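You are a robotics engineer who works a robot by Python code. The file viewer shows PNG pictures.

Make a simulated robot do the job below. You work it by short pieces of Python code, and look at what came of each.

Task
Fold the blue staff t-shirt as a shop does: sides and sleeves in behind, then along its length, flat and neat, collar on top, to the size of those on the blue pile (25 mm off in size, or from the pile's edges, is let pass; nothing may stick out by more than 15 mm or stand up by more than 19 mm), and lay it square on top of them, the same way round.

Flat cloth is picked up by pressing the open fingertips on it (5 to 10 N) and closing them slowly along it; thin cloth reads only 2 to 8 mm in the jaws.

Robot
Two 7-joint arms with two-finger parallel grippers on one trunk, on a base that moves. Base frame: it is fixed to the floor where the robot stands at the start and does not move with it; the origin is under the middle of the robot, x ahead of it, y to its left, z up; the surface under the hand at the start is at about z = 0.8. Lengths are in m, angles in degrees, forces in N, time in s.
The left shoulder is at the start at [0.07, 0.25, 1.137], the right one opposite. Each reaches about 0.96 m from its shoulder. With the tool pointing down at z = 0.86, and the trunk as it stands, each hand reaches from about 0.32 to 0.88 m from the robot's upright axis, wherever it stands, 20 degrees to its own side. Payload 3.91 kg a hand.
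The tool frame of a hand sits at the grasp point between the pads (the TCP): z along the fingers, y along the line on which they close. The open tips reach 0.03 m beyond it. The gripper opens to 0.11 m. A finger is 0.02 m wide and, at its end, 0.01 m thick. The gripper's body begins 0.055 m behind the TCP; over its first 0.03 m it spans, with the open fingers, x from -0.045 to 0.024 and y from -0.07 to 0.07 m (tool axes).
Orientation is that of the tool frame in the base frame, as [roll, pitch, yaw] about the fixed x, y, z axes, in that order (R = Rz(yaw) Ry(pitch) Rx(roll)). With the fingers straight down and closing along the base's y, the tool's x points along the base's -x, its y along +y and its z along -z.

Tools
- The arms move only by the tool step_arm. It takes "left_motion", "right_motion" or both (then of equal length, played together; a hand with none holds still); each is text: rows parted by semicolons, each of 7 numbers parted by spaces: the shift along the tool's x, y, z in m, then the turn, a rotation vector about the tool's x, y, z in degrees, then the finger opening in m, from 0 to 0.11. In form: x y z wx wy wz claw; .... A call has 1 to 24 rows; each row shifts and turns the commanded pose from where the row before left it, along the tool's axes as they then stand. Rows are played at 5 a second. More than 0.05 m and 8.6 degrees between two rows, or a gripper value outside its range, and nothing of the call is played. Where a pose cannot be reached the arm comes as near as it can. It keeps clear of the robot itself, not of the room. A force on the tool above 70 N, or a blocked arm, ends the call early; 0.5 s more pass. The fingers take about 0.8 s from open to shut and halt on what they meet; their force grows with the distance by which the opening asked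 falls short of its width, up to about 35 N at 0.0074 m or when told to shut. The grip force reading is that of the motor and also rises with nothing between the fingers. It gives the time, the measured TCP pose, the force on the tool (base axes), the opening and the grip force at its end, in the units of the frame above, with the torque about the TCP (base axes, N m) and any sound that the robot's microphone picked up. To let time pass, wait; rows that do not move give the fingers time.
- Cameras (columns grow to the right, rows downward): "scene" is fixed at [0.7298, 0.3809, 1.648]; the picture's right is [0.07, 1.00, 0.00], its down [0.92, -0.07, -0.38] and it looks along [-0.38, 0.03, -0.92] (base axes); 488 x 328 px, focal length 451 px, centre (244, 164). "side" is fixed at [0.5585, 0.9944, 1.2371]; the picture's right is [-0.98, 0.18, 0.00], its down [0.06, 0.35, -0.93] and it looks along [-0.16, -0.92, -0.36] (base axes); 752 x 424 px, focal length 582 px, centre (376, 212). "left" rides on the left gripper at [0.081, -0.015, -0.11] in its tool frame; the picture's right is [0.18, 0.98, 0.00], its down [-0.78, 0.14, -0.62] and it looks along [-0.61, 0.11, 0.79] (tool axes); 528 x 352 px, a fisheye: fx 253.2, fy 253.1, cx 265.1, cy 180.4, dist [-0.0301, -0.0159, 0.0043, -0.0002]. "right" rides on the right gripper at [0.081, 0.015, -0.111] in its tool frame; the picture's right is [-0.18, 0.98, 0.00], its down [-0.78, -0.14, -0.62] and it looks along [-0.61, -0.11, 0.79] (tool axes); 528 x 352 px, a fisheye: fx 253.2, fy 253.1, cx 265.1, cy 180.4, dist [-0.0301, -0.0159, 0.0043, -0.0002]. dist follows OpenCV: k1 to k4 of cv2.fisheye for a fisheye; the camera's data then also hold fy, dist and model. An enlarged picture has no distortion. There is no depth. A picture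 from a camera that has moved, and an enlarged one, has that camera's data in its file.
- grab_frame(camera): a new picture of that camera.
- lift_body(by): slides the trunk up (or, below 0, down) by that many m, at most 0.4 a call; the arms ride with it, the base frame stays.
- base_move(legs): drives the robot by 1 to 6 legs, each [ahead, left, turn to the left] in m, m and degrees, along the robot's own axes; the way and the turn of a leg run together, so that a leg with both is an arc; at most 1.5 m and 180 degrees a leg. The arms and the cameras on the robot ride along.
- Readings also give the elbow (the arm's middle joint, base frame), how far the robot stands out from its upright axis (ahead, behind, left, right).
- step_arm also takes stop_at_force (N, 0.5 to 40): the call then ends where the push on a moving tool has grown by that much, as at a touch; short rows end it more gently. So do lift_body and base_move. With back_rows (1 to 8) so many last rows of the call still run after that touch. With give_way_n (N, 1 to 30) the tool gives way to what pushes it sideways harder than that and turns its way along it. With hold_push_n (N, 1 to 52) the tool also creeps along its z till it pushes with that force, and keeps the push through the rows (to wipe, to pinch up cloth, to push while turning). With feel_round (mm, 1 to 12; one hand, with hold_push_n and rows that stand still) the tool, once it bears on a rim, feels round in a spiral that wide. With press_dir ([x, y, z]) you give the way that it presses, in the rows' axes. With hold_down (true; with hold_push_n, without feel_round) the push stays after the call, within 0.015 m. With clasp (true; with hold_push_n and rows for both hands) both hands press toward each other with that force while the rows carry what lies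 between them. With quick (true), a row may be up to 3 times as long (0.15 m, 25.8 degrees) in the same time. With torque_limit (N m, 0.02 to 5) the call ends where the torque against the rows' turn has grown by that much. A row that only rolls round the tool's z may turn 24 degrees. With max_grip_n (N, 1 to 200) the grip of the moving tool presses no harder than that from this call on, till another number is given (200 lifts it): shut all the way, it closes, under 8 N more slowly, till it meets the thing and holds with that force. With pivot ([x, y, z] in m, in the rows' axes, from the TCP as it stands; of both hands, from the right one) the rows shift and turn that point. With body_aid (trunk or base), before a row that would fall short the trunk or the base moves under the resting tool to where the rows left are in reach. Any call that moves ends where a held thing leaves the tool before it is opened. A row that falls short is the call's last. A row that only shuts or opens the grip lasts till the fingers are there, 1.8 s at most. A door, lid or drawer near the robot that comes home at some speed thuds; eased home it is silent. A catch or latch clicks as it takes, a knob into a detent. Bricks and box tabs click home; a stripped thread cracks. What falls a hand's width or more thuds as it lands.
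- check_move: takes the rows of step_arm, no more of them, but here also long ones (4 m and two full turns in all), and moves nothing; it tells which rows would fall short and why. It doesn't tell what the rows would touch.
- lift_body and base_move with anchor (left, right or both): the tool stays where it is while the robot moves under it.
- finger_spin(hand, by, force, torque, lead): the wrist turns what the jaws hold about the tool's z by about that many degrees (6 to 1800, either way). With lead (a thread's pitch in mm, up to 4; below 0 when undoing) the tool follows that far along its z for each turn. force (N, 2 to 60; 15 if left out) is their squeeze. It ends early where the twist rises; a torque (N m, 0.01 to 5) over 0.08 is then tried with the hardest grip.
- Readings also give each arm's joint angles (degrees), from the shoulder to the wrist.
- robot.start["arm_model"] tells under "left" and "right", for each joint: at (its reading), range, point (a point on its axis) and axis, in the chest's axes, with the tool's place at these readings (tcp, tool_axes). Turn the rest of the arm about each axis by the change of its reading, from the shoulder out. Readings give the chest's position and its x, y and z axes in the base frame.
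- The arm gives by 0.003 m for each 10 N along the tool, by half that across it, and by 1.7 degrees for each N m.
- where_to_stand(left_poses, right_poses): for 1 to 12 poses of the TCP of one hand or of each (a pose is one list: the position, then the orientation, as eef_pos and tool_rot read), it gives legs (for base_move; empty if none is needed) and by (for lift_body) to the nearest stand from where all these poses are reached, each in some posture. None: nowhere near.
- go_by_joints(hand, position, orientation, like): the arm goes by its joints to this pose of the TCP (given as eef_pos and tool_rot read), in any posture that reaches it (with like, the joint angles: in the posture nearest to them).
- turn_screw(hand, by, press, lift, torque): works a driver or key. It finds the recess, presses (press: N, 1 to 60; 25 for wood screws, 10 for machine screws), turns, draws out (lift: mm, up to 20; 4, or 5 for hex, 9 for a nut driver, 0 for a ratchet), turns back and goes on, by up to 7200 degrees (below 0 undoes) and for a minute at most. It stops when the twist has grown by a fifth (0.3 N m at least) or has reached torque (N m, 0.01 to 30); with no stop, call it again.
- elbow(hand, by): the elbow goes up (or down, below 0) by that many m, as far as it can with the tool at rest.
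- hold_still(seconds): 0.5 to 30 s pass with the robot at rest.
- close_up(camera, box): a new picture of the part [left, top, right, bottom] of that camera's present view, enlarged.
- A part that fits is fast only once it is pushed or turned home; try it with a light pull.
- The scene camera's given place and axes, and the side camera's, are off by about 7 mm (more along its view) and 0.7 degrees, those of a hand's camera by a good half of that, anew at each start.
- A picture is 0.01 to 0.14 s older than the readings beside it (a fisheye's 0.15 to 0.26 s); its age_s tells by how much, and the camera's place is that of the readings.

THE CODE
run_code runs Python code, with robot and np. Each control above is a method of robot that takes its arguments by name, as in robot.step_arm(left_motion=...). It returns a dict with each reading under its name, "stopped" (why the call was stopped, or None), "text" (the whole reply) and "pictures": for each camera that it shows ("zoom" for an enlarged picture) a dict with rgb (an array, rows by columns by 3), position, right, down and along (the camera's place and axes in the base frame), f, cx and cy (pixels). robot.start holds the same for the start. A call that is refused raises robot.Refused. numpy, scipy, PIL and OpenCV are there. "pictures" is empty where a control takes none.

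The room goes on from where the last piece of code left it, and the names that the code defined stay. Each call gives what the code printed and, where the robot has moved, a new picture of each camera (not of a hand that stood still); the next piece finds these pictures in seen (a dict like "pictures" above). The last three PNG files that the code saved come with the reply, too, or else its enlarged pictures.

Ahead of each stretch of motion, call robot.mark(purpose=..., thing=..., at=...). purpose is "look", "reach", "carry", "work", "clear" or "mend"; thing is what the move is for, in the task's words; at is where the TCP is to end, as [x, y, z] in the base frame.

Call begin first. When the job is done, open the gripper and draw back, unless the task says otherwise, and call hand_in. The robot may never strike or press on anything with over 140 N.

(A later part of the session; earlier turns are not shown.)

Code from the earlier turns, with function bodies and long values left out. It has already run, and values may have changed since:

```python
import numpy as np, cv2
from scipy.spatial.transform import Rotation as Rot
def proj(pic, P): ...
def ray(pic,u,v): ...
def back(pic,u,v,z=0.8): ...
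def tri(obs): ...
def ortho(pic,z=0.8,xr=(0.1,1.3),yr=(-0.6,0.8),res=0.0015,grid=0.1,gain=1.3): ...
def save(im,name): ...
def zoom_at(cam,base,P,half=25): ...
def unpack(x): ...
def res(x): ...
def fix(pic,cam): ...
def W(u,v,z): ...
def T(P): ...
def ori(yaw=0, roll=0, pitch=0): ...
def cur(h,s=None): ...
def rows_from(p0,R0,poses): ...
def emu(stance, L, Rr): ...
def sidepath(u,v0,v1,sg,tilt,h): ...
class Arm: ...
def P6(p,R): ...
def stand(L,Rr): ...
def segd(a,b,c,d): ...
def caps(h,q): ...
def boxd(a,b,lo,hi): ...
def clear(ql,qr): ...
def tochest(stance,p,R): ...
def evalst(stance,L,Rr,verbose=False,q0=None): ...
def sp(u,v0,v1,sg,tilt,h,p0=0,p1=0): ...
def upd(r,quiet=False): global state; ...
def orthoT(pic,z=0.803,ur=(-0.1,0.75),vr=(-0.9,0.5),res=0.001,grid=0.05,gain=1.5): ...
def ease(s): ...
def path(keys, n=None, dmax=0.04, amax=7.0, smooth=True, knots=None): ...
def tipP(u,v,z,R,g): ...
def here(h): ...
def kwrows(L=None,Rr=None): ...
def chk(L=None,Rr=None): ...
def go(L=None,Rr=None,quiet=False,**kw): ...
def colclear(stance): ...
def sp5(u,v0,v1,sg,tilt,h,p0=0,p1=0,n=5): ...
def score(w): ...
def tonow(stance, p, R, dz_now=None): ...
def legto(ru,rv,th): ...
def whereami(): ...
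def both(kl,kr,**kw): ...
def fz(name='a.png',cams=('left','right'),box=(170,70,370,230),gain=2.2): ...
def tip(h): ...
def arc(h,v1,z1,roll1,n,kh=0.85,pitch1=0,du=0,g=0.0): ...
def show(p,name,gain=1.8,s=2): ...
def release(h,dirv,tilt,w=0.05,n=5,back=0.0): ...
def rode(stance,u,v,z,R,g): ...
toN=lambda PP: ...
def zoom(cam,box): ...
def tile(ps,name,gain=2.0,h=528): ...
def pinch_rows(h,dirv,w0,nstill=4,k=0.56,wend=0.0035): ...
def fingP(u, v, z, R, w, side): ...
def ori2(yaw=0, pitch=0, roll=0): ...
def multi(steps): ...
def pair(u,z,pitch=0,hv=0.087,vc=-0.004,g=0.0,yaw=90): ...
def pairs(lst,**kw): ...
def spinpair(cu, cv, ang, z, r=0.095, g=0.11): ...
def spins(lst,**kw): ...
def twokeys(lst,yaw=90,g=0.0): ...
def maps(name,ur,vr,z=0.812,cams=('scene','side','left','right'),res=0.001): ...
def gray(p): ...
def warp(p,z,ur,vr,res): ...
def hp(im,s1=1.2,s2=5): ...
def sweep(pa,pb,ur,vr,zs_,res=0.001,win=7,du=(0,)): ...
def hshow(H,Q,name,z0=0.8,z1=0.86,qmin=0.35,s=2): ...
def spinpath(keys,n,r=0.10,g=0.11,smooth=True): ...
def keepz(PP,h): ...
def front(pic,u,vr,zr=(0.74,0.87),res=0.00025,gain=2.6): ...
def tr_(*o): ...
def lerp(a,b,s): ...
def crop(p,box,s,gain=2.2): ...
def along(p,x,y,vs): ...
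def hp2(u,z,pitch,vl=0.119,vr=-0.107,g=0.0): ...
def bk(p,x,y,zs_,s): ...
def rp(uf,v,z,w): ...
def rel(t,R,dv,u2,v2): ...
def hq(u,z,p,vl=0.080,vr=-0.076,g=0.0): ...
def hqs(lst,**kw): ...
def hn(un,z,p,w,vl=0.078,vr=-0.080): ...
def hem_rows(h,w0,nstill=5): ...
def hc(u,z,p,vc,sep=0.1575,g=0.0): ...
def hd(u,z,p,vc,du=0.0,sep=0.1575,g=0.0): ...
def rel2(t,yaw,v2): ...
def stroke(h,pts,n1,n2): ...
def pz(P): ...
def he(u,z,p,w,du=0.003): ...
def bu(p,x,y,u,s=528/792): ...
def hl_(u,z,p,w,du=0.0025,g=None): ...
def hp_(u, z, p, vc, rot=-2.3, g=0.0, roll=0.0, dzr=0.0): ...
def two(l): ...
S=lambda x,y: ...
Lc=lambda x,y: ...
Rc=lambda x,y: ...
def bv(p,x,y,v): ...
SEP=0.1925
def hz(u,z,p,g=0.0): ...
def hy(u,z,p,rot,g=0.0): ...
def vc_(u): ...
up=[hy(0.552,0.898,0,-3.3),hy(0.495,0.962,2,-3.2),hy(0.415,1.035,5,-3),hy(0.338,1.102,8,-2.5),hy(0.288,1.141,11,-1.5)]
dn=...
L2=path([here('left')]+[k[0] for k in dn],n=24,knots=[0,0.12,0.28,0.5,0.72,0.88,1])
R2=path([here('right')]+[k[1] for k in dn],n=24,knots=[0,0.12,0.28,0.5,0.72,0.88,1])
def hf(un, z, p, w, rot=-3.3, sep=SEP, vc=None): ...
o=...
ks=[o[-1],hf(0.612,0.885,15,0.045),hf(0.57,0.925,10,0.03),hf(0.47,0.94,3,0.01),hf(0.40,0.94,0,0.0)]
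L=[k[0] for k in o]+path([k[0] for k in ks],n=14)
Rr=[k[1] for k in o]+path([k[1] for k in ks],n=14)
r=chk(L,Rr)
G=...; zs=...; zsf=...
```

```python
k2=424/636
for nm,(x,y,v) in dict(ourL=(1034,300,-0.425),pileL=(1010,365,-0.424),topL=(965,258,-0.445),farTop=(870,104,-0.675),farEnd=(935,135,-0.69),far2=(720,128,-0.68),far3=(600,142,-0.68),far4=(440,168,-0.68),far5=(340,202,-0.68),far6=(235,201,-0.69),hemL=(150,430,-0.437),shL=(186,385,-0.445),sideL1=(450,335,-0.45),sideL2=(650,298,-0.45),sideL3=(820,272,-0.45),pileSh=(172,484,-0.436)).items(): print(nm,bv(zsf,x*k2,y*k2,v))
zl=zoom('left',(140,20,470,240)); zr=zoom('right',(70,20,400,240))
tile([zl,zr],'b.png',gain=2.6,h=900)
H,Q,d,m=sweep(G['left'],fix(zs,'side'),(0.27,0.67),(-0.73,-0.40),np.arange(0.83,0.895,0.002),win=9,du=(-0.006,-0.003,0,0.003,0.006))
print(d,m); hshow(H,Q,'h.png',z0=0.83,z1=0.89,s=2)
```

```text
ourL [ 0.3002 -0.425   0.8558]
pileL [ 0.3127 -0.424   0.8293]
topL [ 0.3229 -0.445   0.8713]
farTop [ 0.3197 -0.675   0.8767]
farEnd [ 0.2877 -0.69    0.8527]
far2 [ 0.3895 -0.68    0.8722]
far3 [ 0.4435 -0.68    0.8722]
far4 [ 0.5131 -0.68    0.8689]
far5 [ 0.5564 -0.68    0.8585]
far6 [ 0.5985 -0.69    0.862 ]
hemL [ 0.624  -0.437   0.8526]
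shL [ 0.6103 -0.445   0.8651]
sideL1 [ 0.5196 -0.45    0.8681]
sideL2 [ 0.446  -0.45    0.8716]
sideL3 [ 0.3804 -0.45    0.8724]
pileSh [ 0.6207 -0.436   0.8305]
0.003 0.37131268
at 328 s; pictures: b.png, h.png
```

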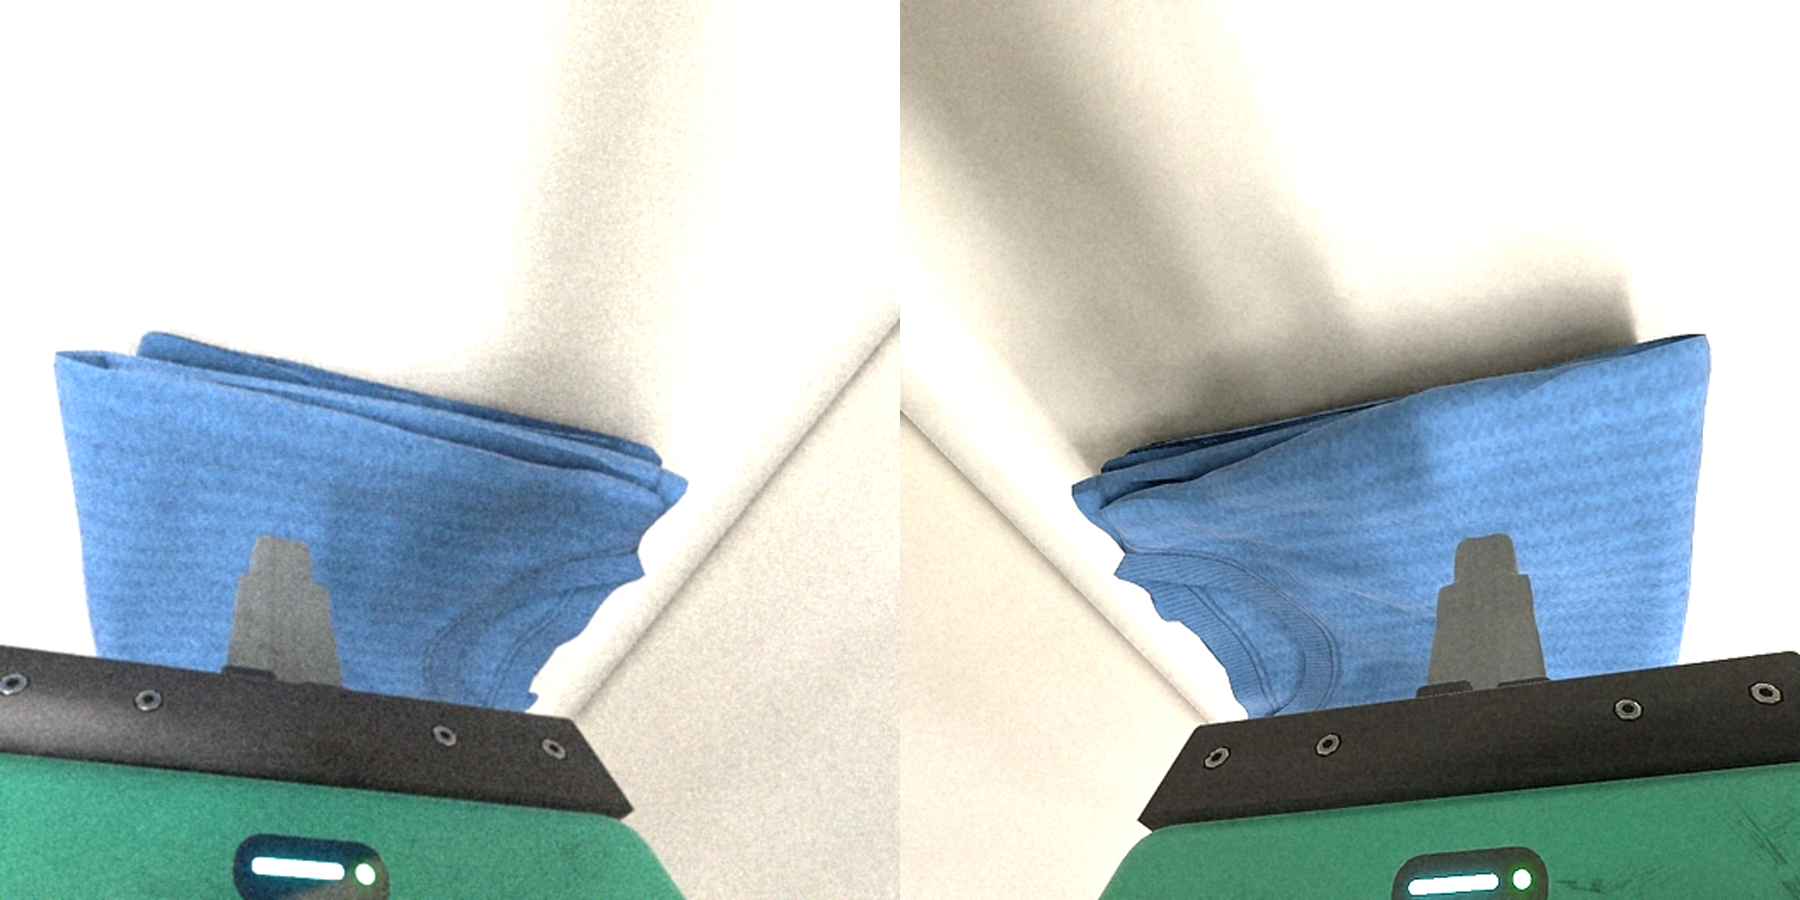

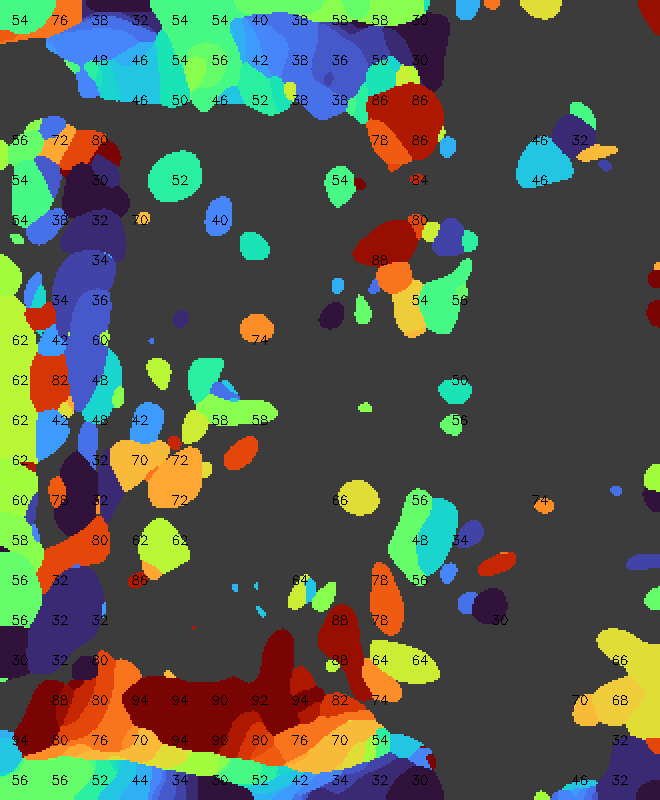

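```python
Rz3=Rot.from_euler('z',-3,degrees=True)
def tp(ul,vl,ur,vr,z,p=4,g=0.0,zr=None): return tipP(ul,vl,z,Rz3*ori2(-90,p),g),tipP(ur,vr,z if zr is None else zr,Rz3*ori2(90,p),g)
ks=[tp(0.52,-0.468,0.508,-0.668,0.915),tp(0.574,-0.469,0.562,-0.672,0.872),tp(0.576,-0.469,0.564,-0.672,0.856)]
L,Rr=both([here('left')]+[k[0] for k in ks],[here('right')]+[k[1] for k in ks],dmax=0.028)
dn=[tp(0.576,-0.469,0.564,-0.672,z) for z in (0.852,0.849,0.847,0.845)]
r=chk(L+[k[0] for k in dn],Rr+[k[1] for k in dn])
if 'every row' in r['text']:
    robot.mark(purpose='reach',thing='shoulders of the blue staff t-shirt',at=list(map(float,(dn[-1][0][0]+dn[-1][1][0])/2)))
    go(L,Rr)
    go([k[0] for k in dn],[k[1] for k in dn],stop_at_force=1.8)
    def view(z=0.848):
        global zs,zsf,G
        zs=zoom('side',(10,140,250,280)); zsf=fix(zs,'side'); tile([zs],'a.png',gain=2.8,h=636)
        G={c:robot.grab_frame(camera=c)['pictures'][c] for c in('left','right')}
        save(np.hstack([orthoT(G[c],z=z,ur=(0.22,0.7),vr=(-0.76,-0.38),res=0.0006,grid=0.05,gain=2.2) for c in G]),'m.png')
    view(); fz('b.png',box=(150,40,380,220))
```

```text
every row is in reach
t 331.0 stopped None
  left tip uvz [ 0.5759 -0.4698  0.8551] F [0.0, -0.4, 0.2] w 0.0 gf 27.5 q [76.7, 15.7, -91.1, 61.3, 78.1, -76.8, -44.3]
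  right tip uvz [ 0.5641 -0.6718  0.8555] F [0.1, 0.2, 0.0] w 0.0 gf 27.4 q [77.0, 19.4, -91.7, 64.9, 78.0, -76.7, -41.8]
t 332.1 stopped None
  left tip uvz [ 0.576  -0.4689  0.8459] F [-0.1, -0.3, 0.3] w 0.0 gf 27.5 q [76.0, 15.6, -91.4, 61.2, 77.0, -76.0, -43.5]
  right tip uvz [ 0.5642 -0.672   0.8457] F [0.1, 0.1, 0.3] w 0.0 gf 26.9 q [76.2, 19.0, -91.8, 64.0, 77.5, -76.0, -42.2]
at 333 s; pictures: scene, right, left, side, a.png, m.png, b.png
```

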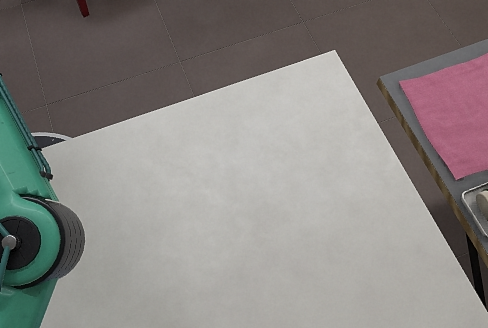

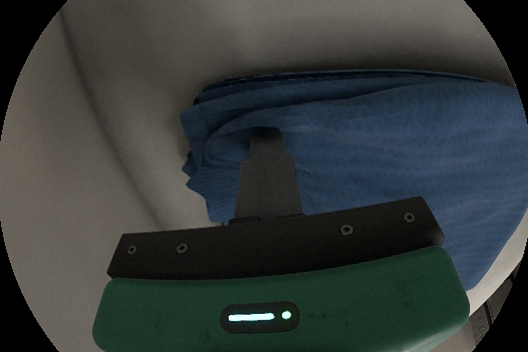

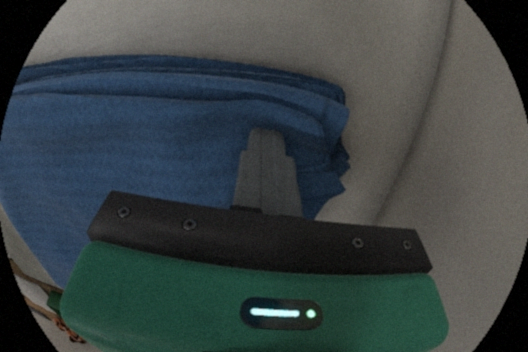

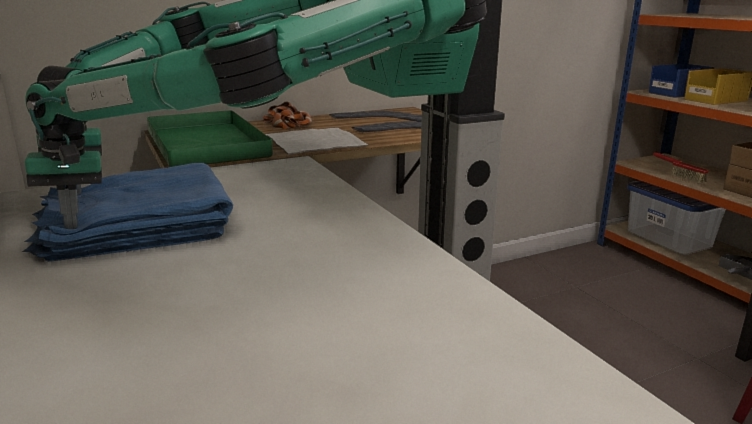

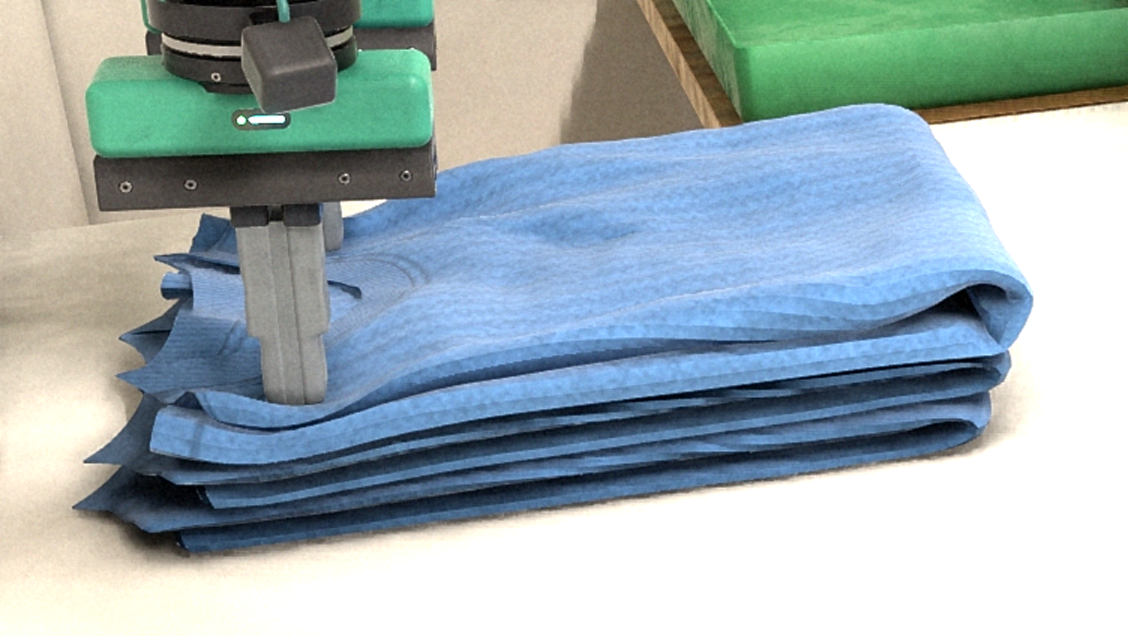

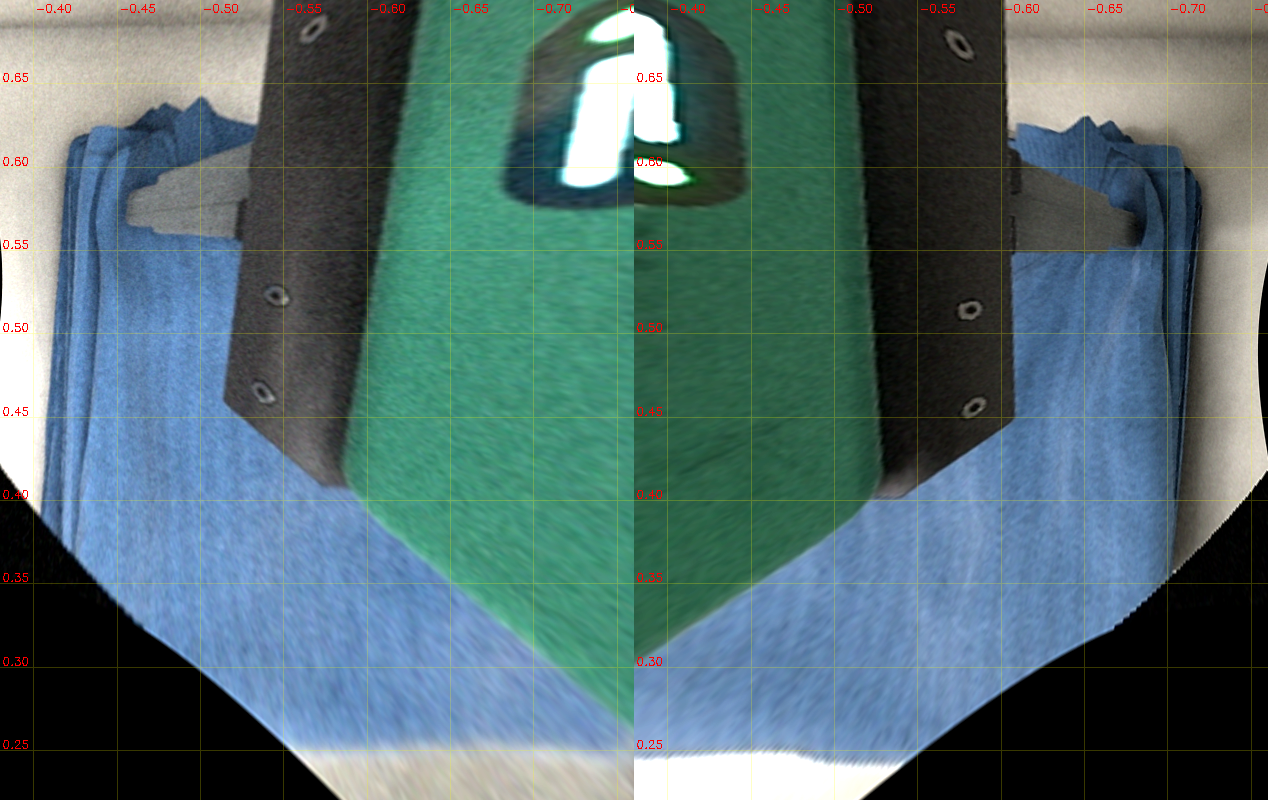

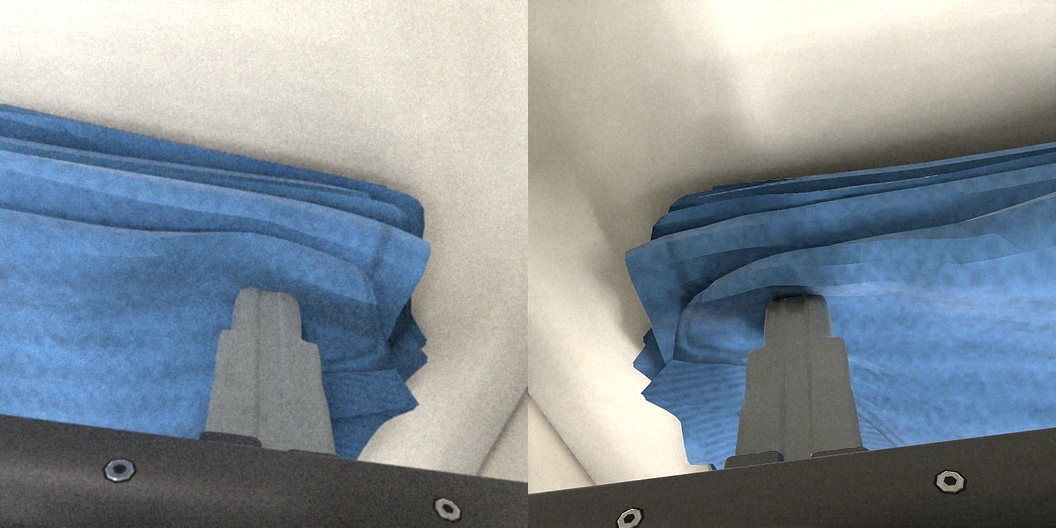

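```python
e=tp(0.595,-0.467,0.583,-0.679,0.8442)
m_=tp(0.578,-0.469,0.566,-0.6725,0.8445)
L=[m_[0]]+path([m_[0],e[0]],n=5); Rr=[m_[1]]+path([m_[1],e[1]],n=5)
robot.mark(purpose='work',thing='shoulders of the blue staff t-shirt',at=list(map(float,(e[0][0]+e[1][0])/2)))
go(L,Rr)
view(); fz('b.png',box=(150,40,380,220))
```

```text
t 334.1 stopped None
  left tip uvz [ 0.5949 -0.467   0.8443] F [-0.4, -0.5, 0.9] w 0.0 gf 27.8 q [75.9, 12.9, -90.6, 54.4, 78.0, -76.2, -48.4]
  right tip uvz [ 0.582  -0.6793  0.844 ] F [-0.8, 0.6, 0.6] w 0.0 gf 28.0 q [75.9, 17.6, -90.9, 59.0, 78.2, -75.5, -45.6]
at 334 s; pictures: scene, right, left, side, a.png, m.png, b.png
```

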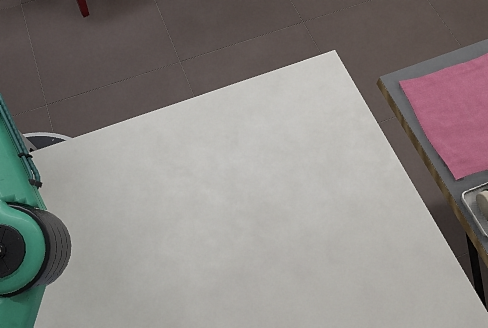

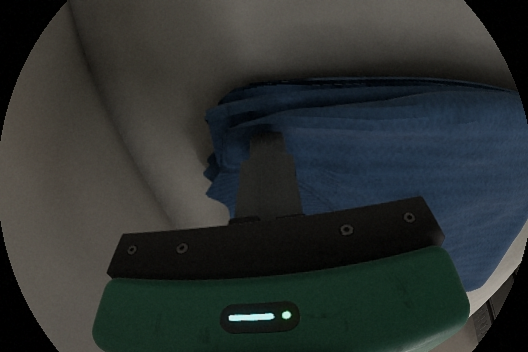

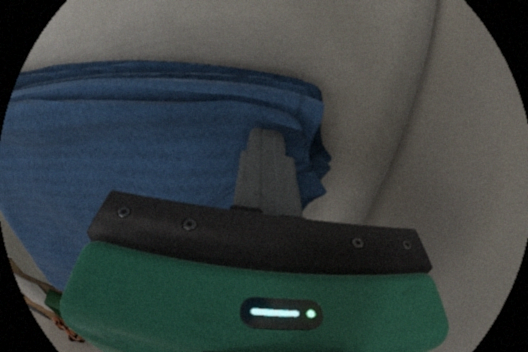

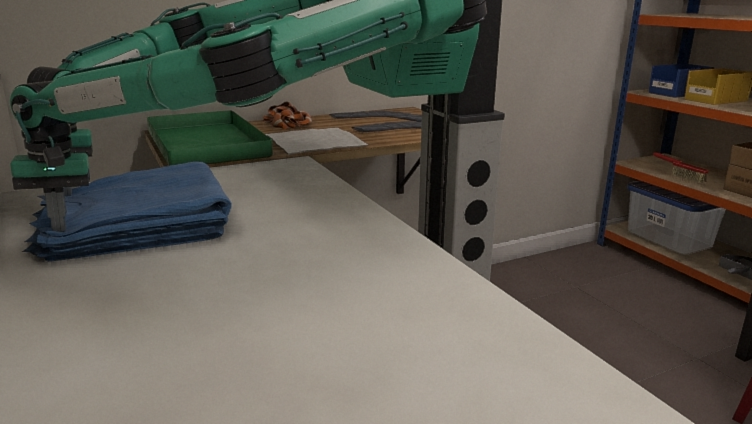

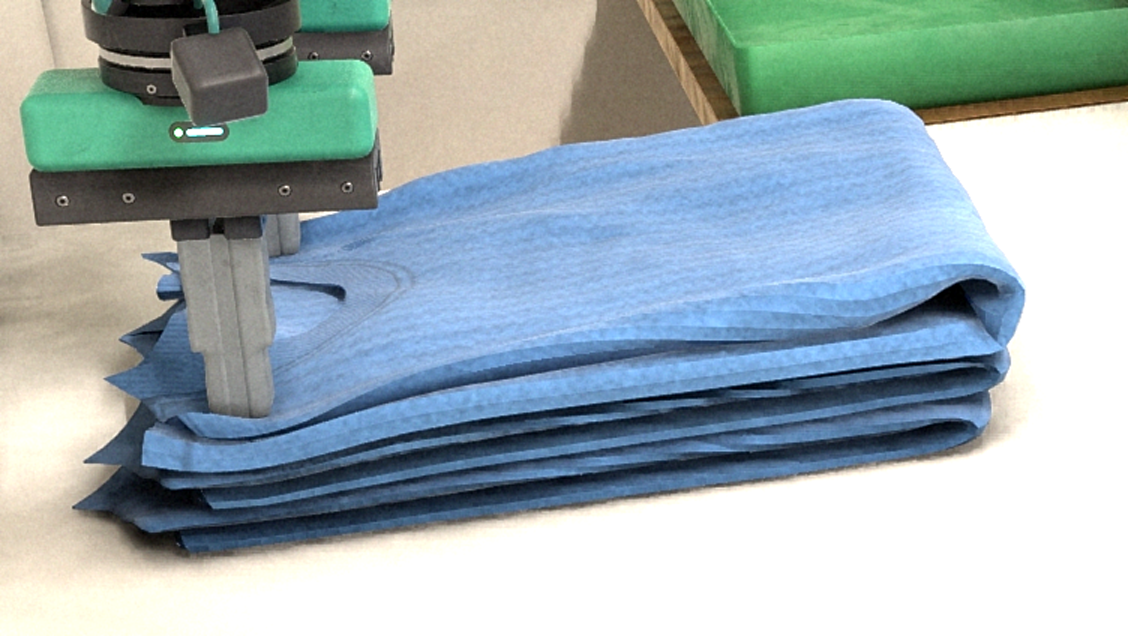

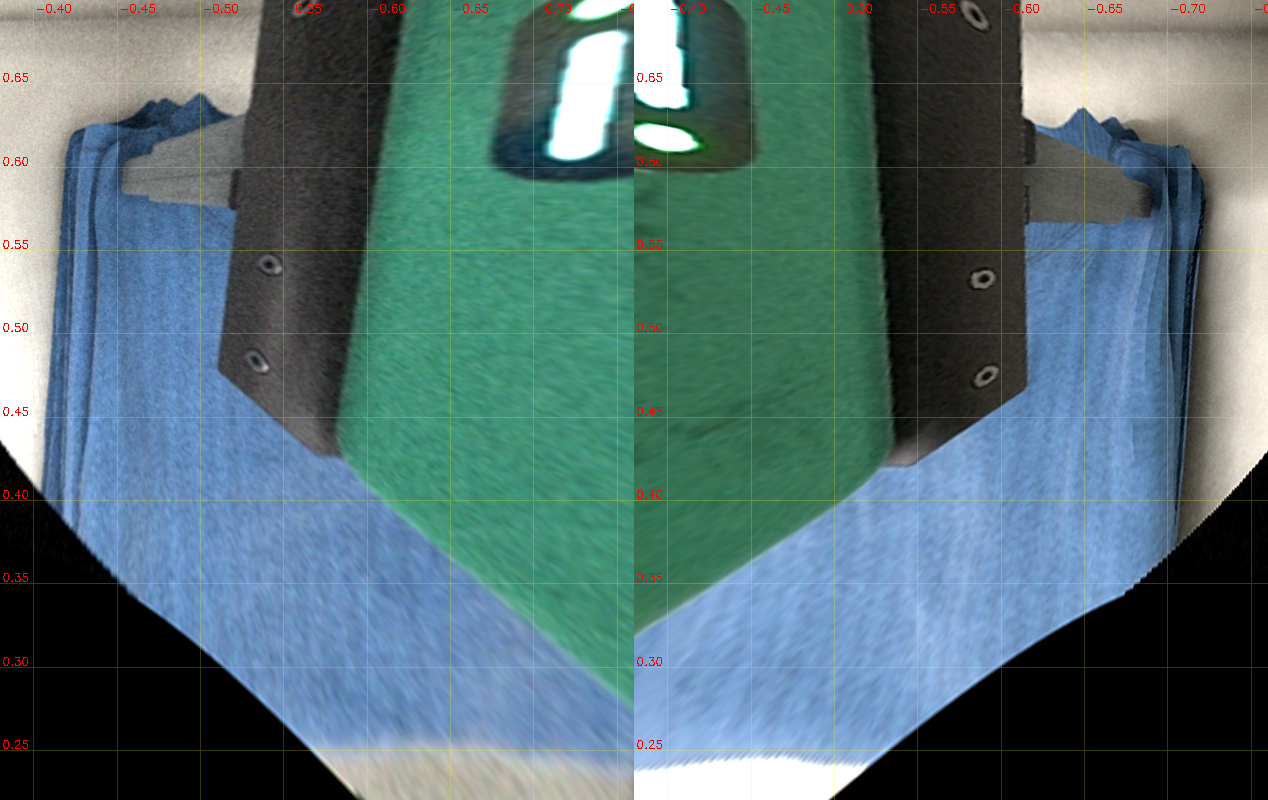

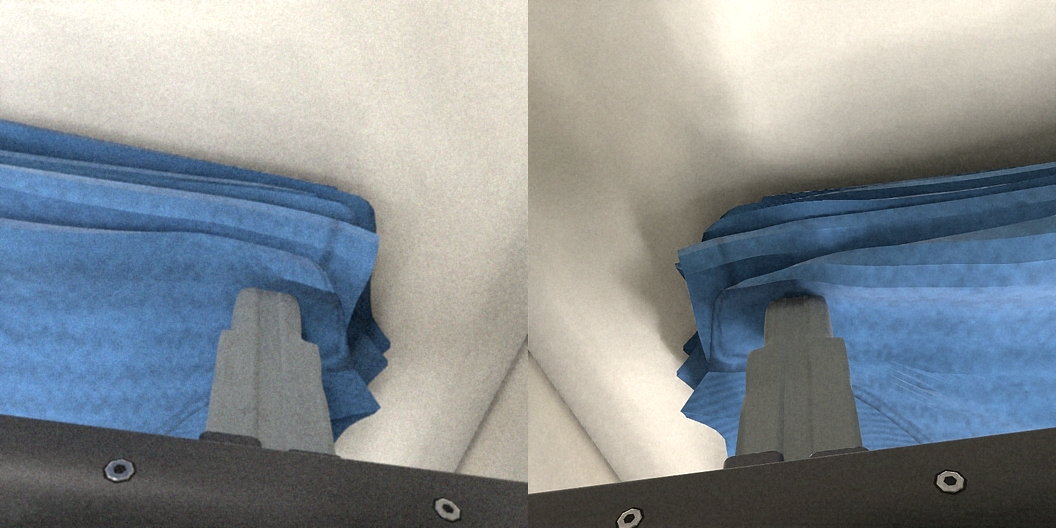

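```python
m_=tp(0.5955,-0.467,0.583,-0.679,0.8428,zr=0.8422); e=tp(0.606,-0.4665,0.594,-0.681,0.8426,zr=0.842)
L=[m_[0]]+path([m_[0],e[0]],n=4); Rr=[m_[1]]+path([m_[1],e[1]],n=4)
r=chk(L,Rr)
if 'every row' in r['text']:
    robot.mark(purpose='work',thing='shoulders of the blue staff t-shirt',at=list(map(float,(e[0][0]+e[1][0])/2)))
    go(L,Rr)
    view(); fz('b.png',box=(150,40,380,220))
```

```text
every row is in reach
t 335.5 stopped None
  left tip uvz [ 0.6053 -0.4666  0.8424] F [-0.6, -0.1, 1.2] w 0.0 gf 27.6 q [75.6, 11.8, -89.9, 51.1, 78.3, -75.5, -50.7]
  right tip uvz [ 0.5939 -0.6805  0.842 ] F [-0.6, 0.4, 0.5] w 0.0 gf 26.9 q [75.8, 15.9, -90.5, 54.9, 78.3, -75.4, -48.1]
at 336 s; pictures: scene, right, left, side, a.png, m.png, b.png
```

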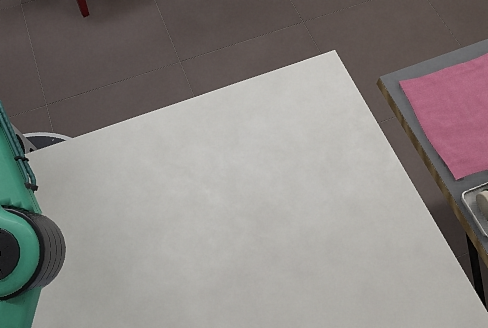

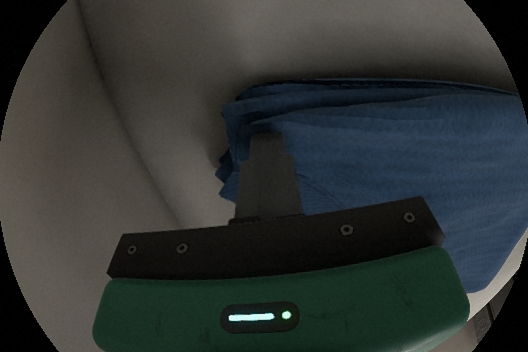

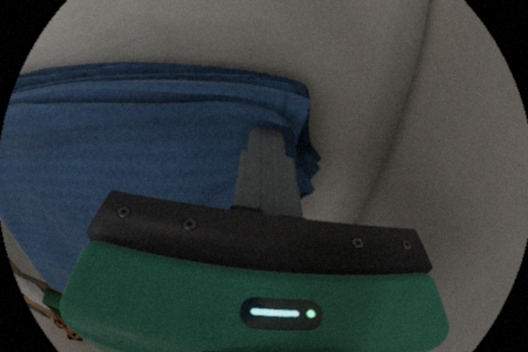

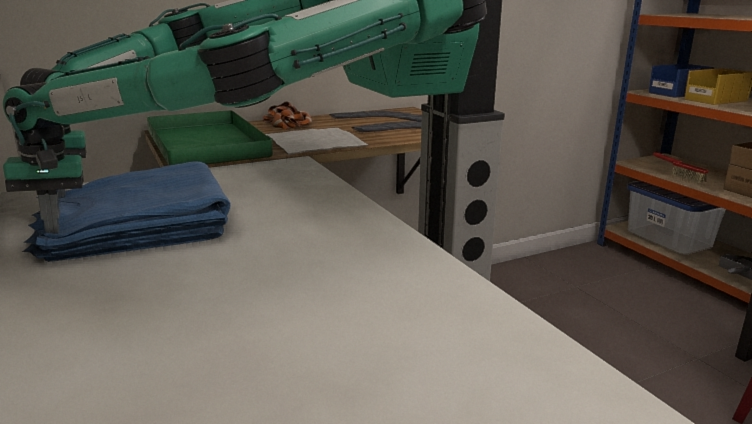

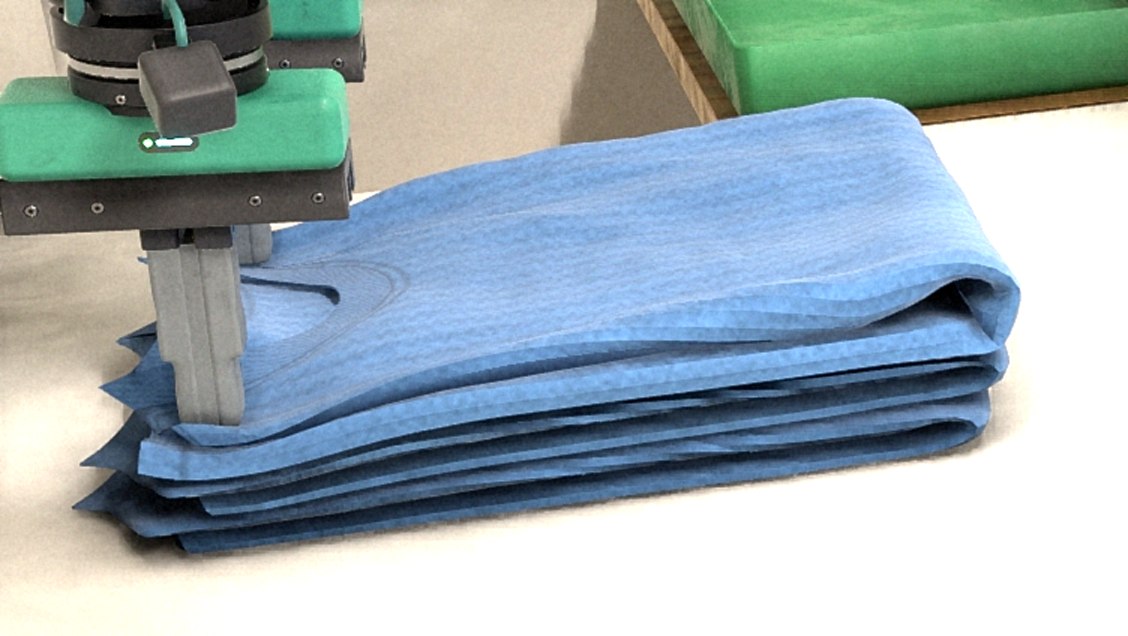

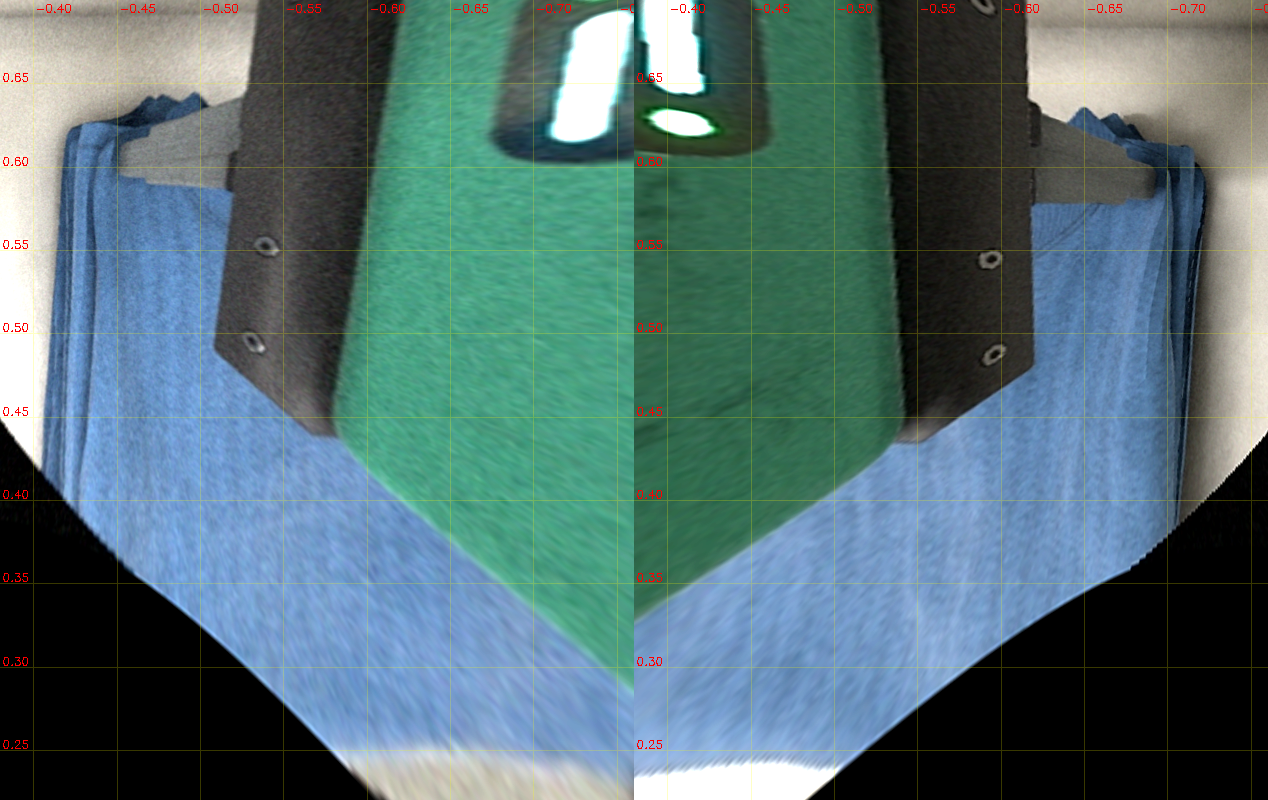

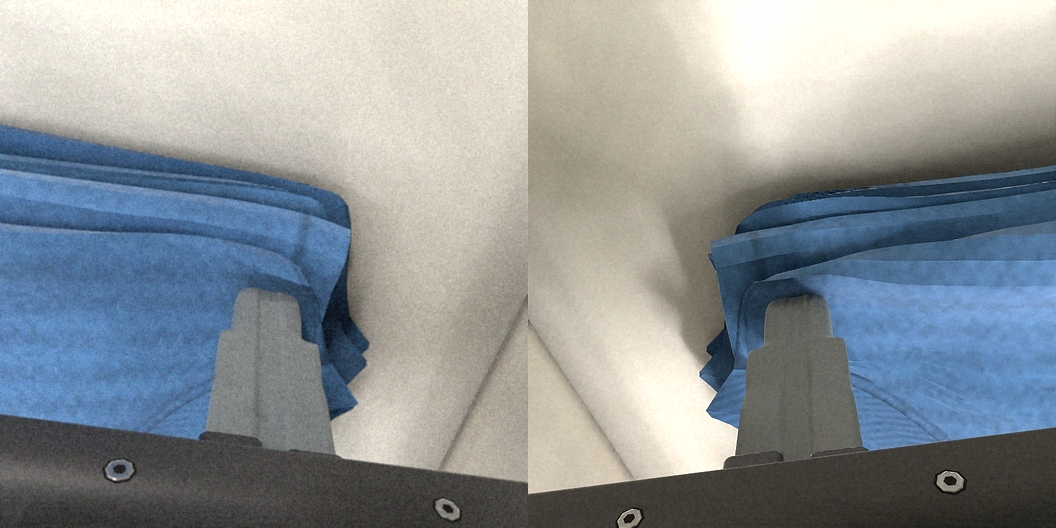

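```python
ks=[tp(0.602,-0.466,0.590,-0.681,0.872),tp(0.54,-0.460,0.528,-0.678,0.925,p=3),tp(0.42,-0.452,0.408,-0.675,0.94,p=0),tp(0.345,-0.446,0.333,-0.673,0.925,p=0)]
L,Rr=both([here('left')]+[k[0] for k in ks],[here('right')]+[k[1] for k in ks],dmax=0.03)
r=chk(L,Rr)
if 'every row' in r['text']:
    robot.mark(purpose='reach',thing='fold of the blue staff t-shirt',at=list(map(float,W(0.32,-0.56,0.875))))
    go(L,Rr)
    view(0.855)
    k2=424/636
```

```text
every row is in reach
t 339.9 stopped None
  left tip uvz [ 0.3442 -0.4462  0.9232] F [0.2, 0.0, 0.2] w 0.0 gf 27.2 q [78.6, 34.6, -91.2, 112.8, 77.8, -86.7, -12.2]
  right tip uvz [ 0.333  -0.6738  0.9236] F [0.0, 0.3, 0.0] w 0.0 gf 27.4 q [78.6, 37.7, -91.2, 114.6, 77.9, -86.5, -11.5]
at 340 s; pictures: scene, right, left, side, a.png, m.png
```

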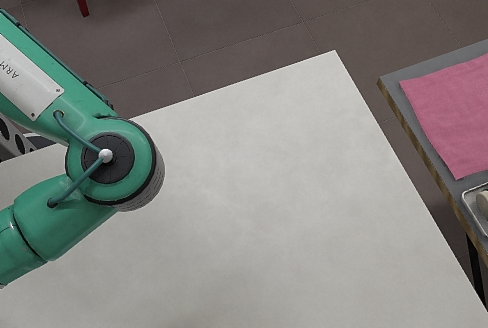

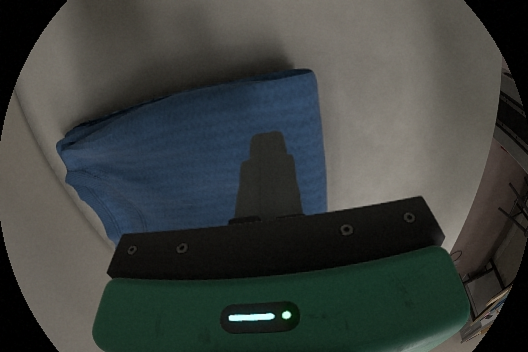

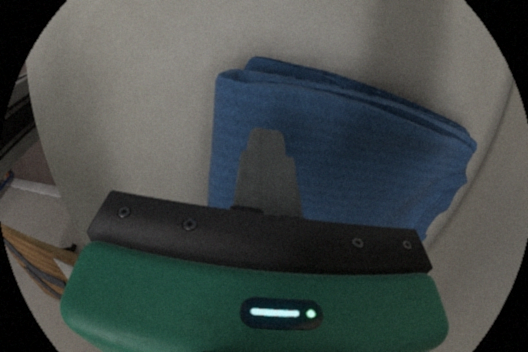

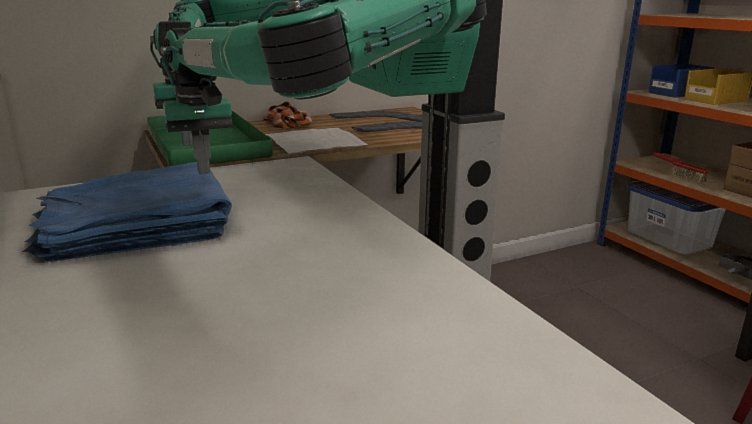

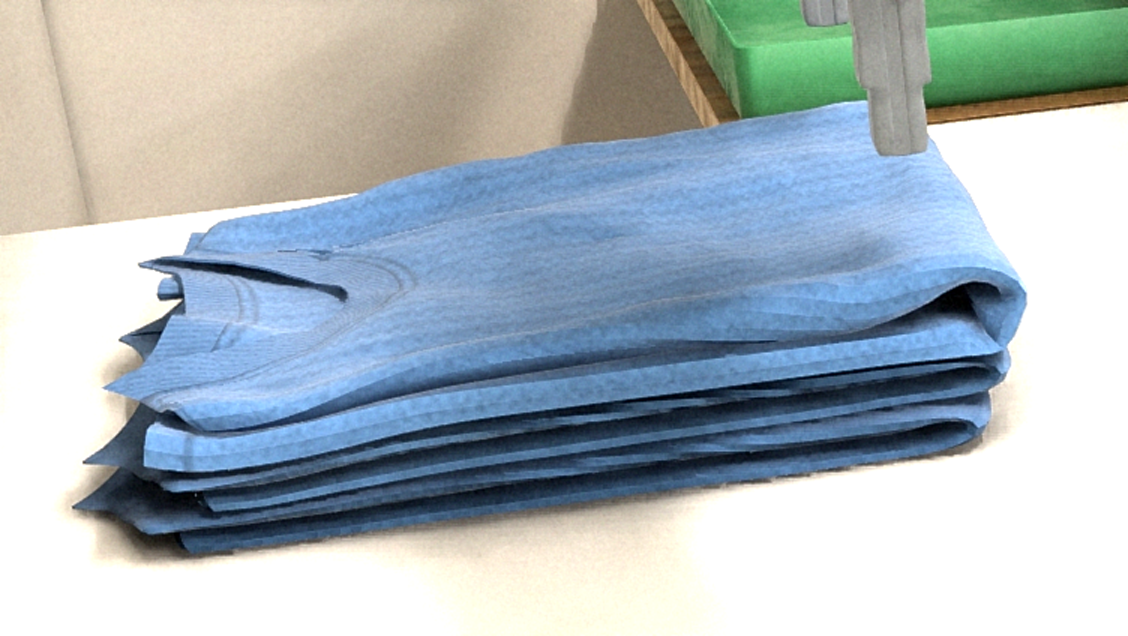

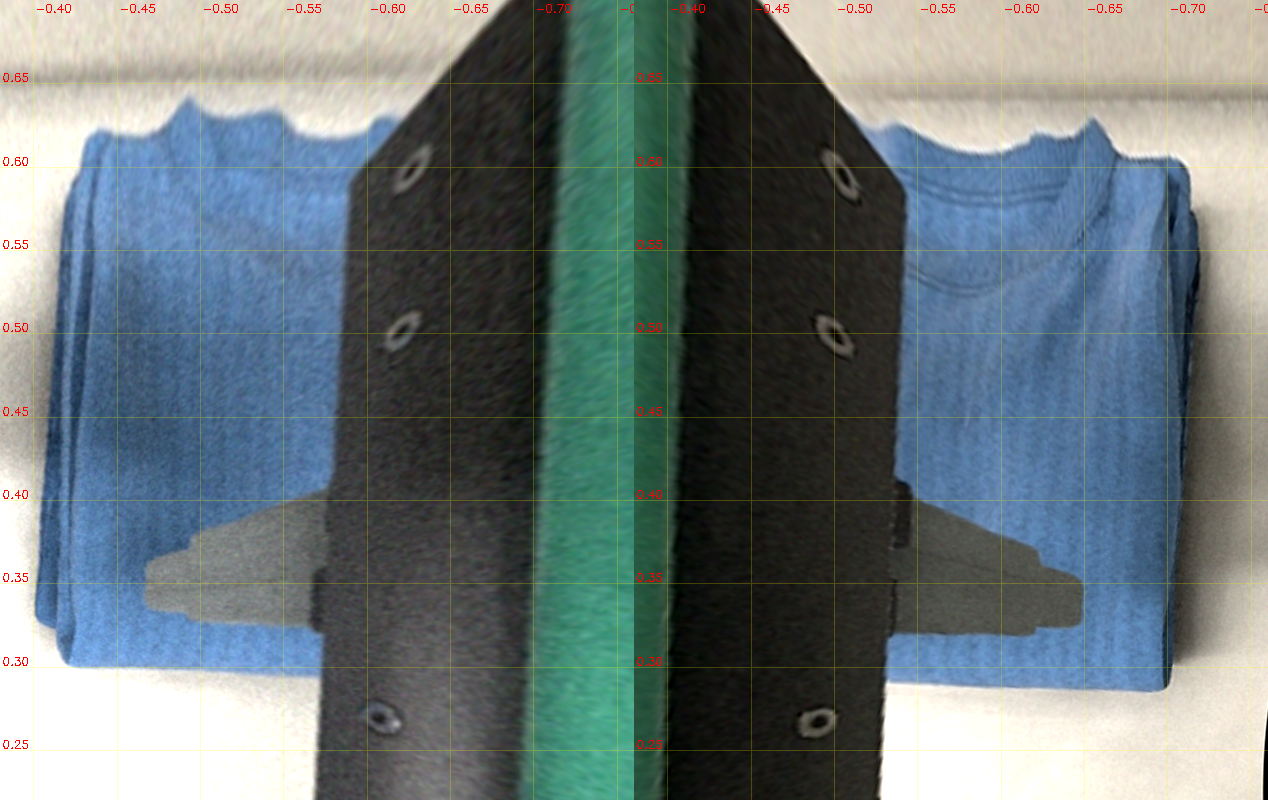

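```python
a=tp(0.316,-0.444,0.302,-0.675,0.884,p=0)
L,Rr=both([here('left'),a[0]],[here('right'),a[1]],dmax=0.02)
dn=[tp(0.316+0.009*s,-0.444,0.302+0.009*s,-0.675,0.884-0.047*s,p=0) for s in np.arange(1,11)/10]
robot.mark(purpose='work',thing='fold of the blue staff t-shirt',at=list(map(float,W(0.318,-0.56,0.87))))
go(L,Rr,quiet=True)
go([k[0] for k in dn],[k[1] for k in dn],stop_at_force=4)
view(0.85)
```

```text
t 343.7 stopped None
  left tip uvz [ 0.3242 -0.444   0.8378] F [-0.1, 0.0, 1.6] w 0.0 gf 27.4 q [71.1, 34.1, -95.6, 111.0, 69.4, -81.3, -12.1]
  right tip uvz [ 0.311  -0.6747  0.8376] F [-0.5, 0.1, 1.1] w 0.0 gf 27.5 q [71.5, 37.4, -96.5, 113.4, 68.8, -80.1, -10.0]
at 344 s; pictures: scene, right, left, side, a.png, m.png
```

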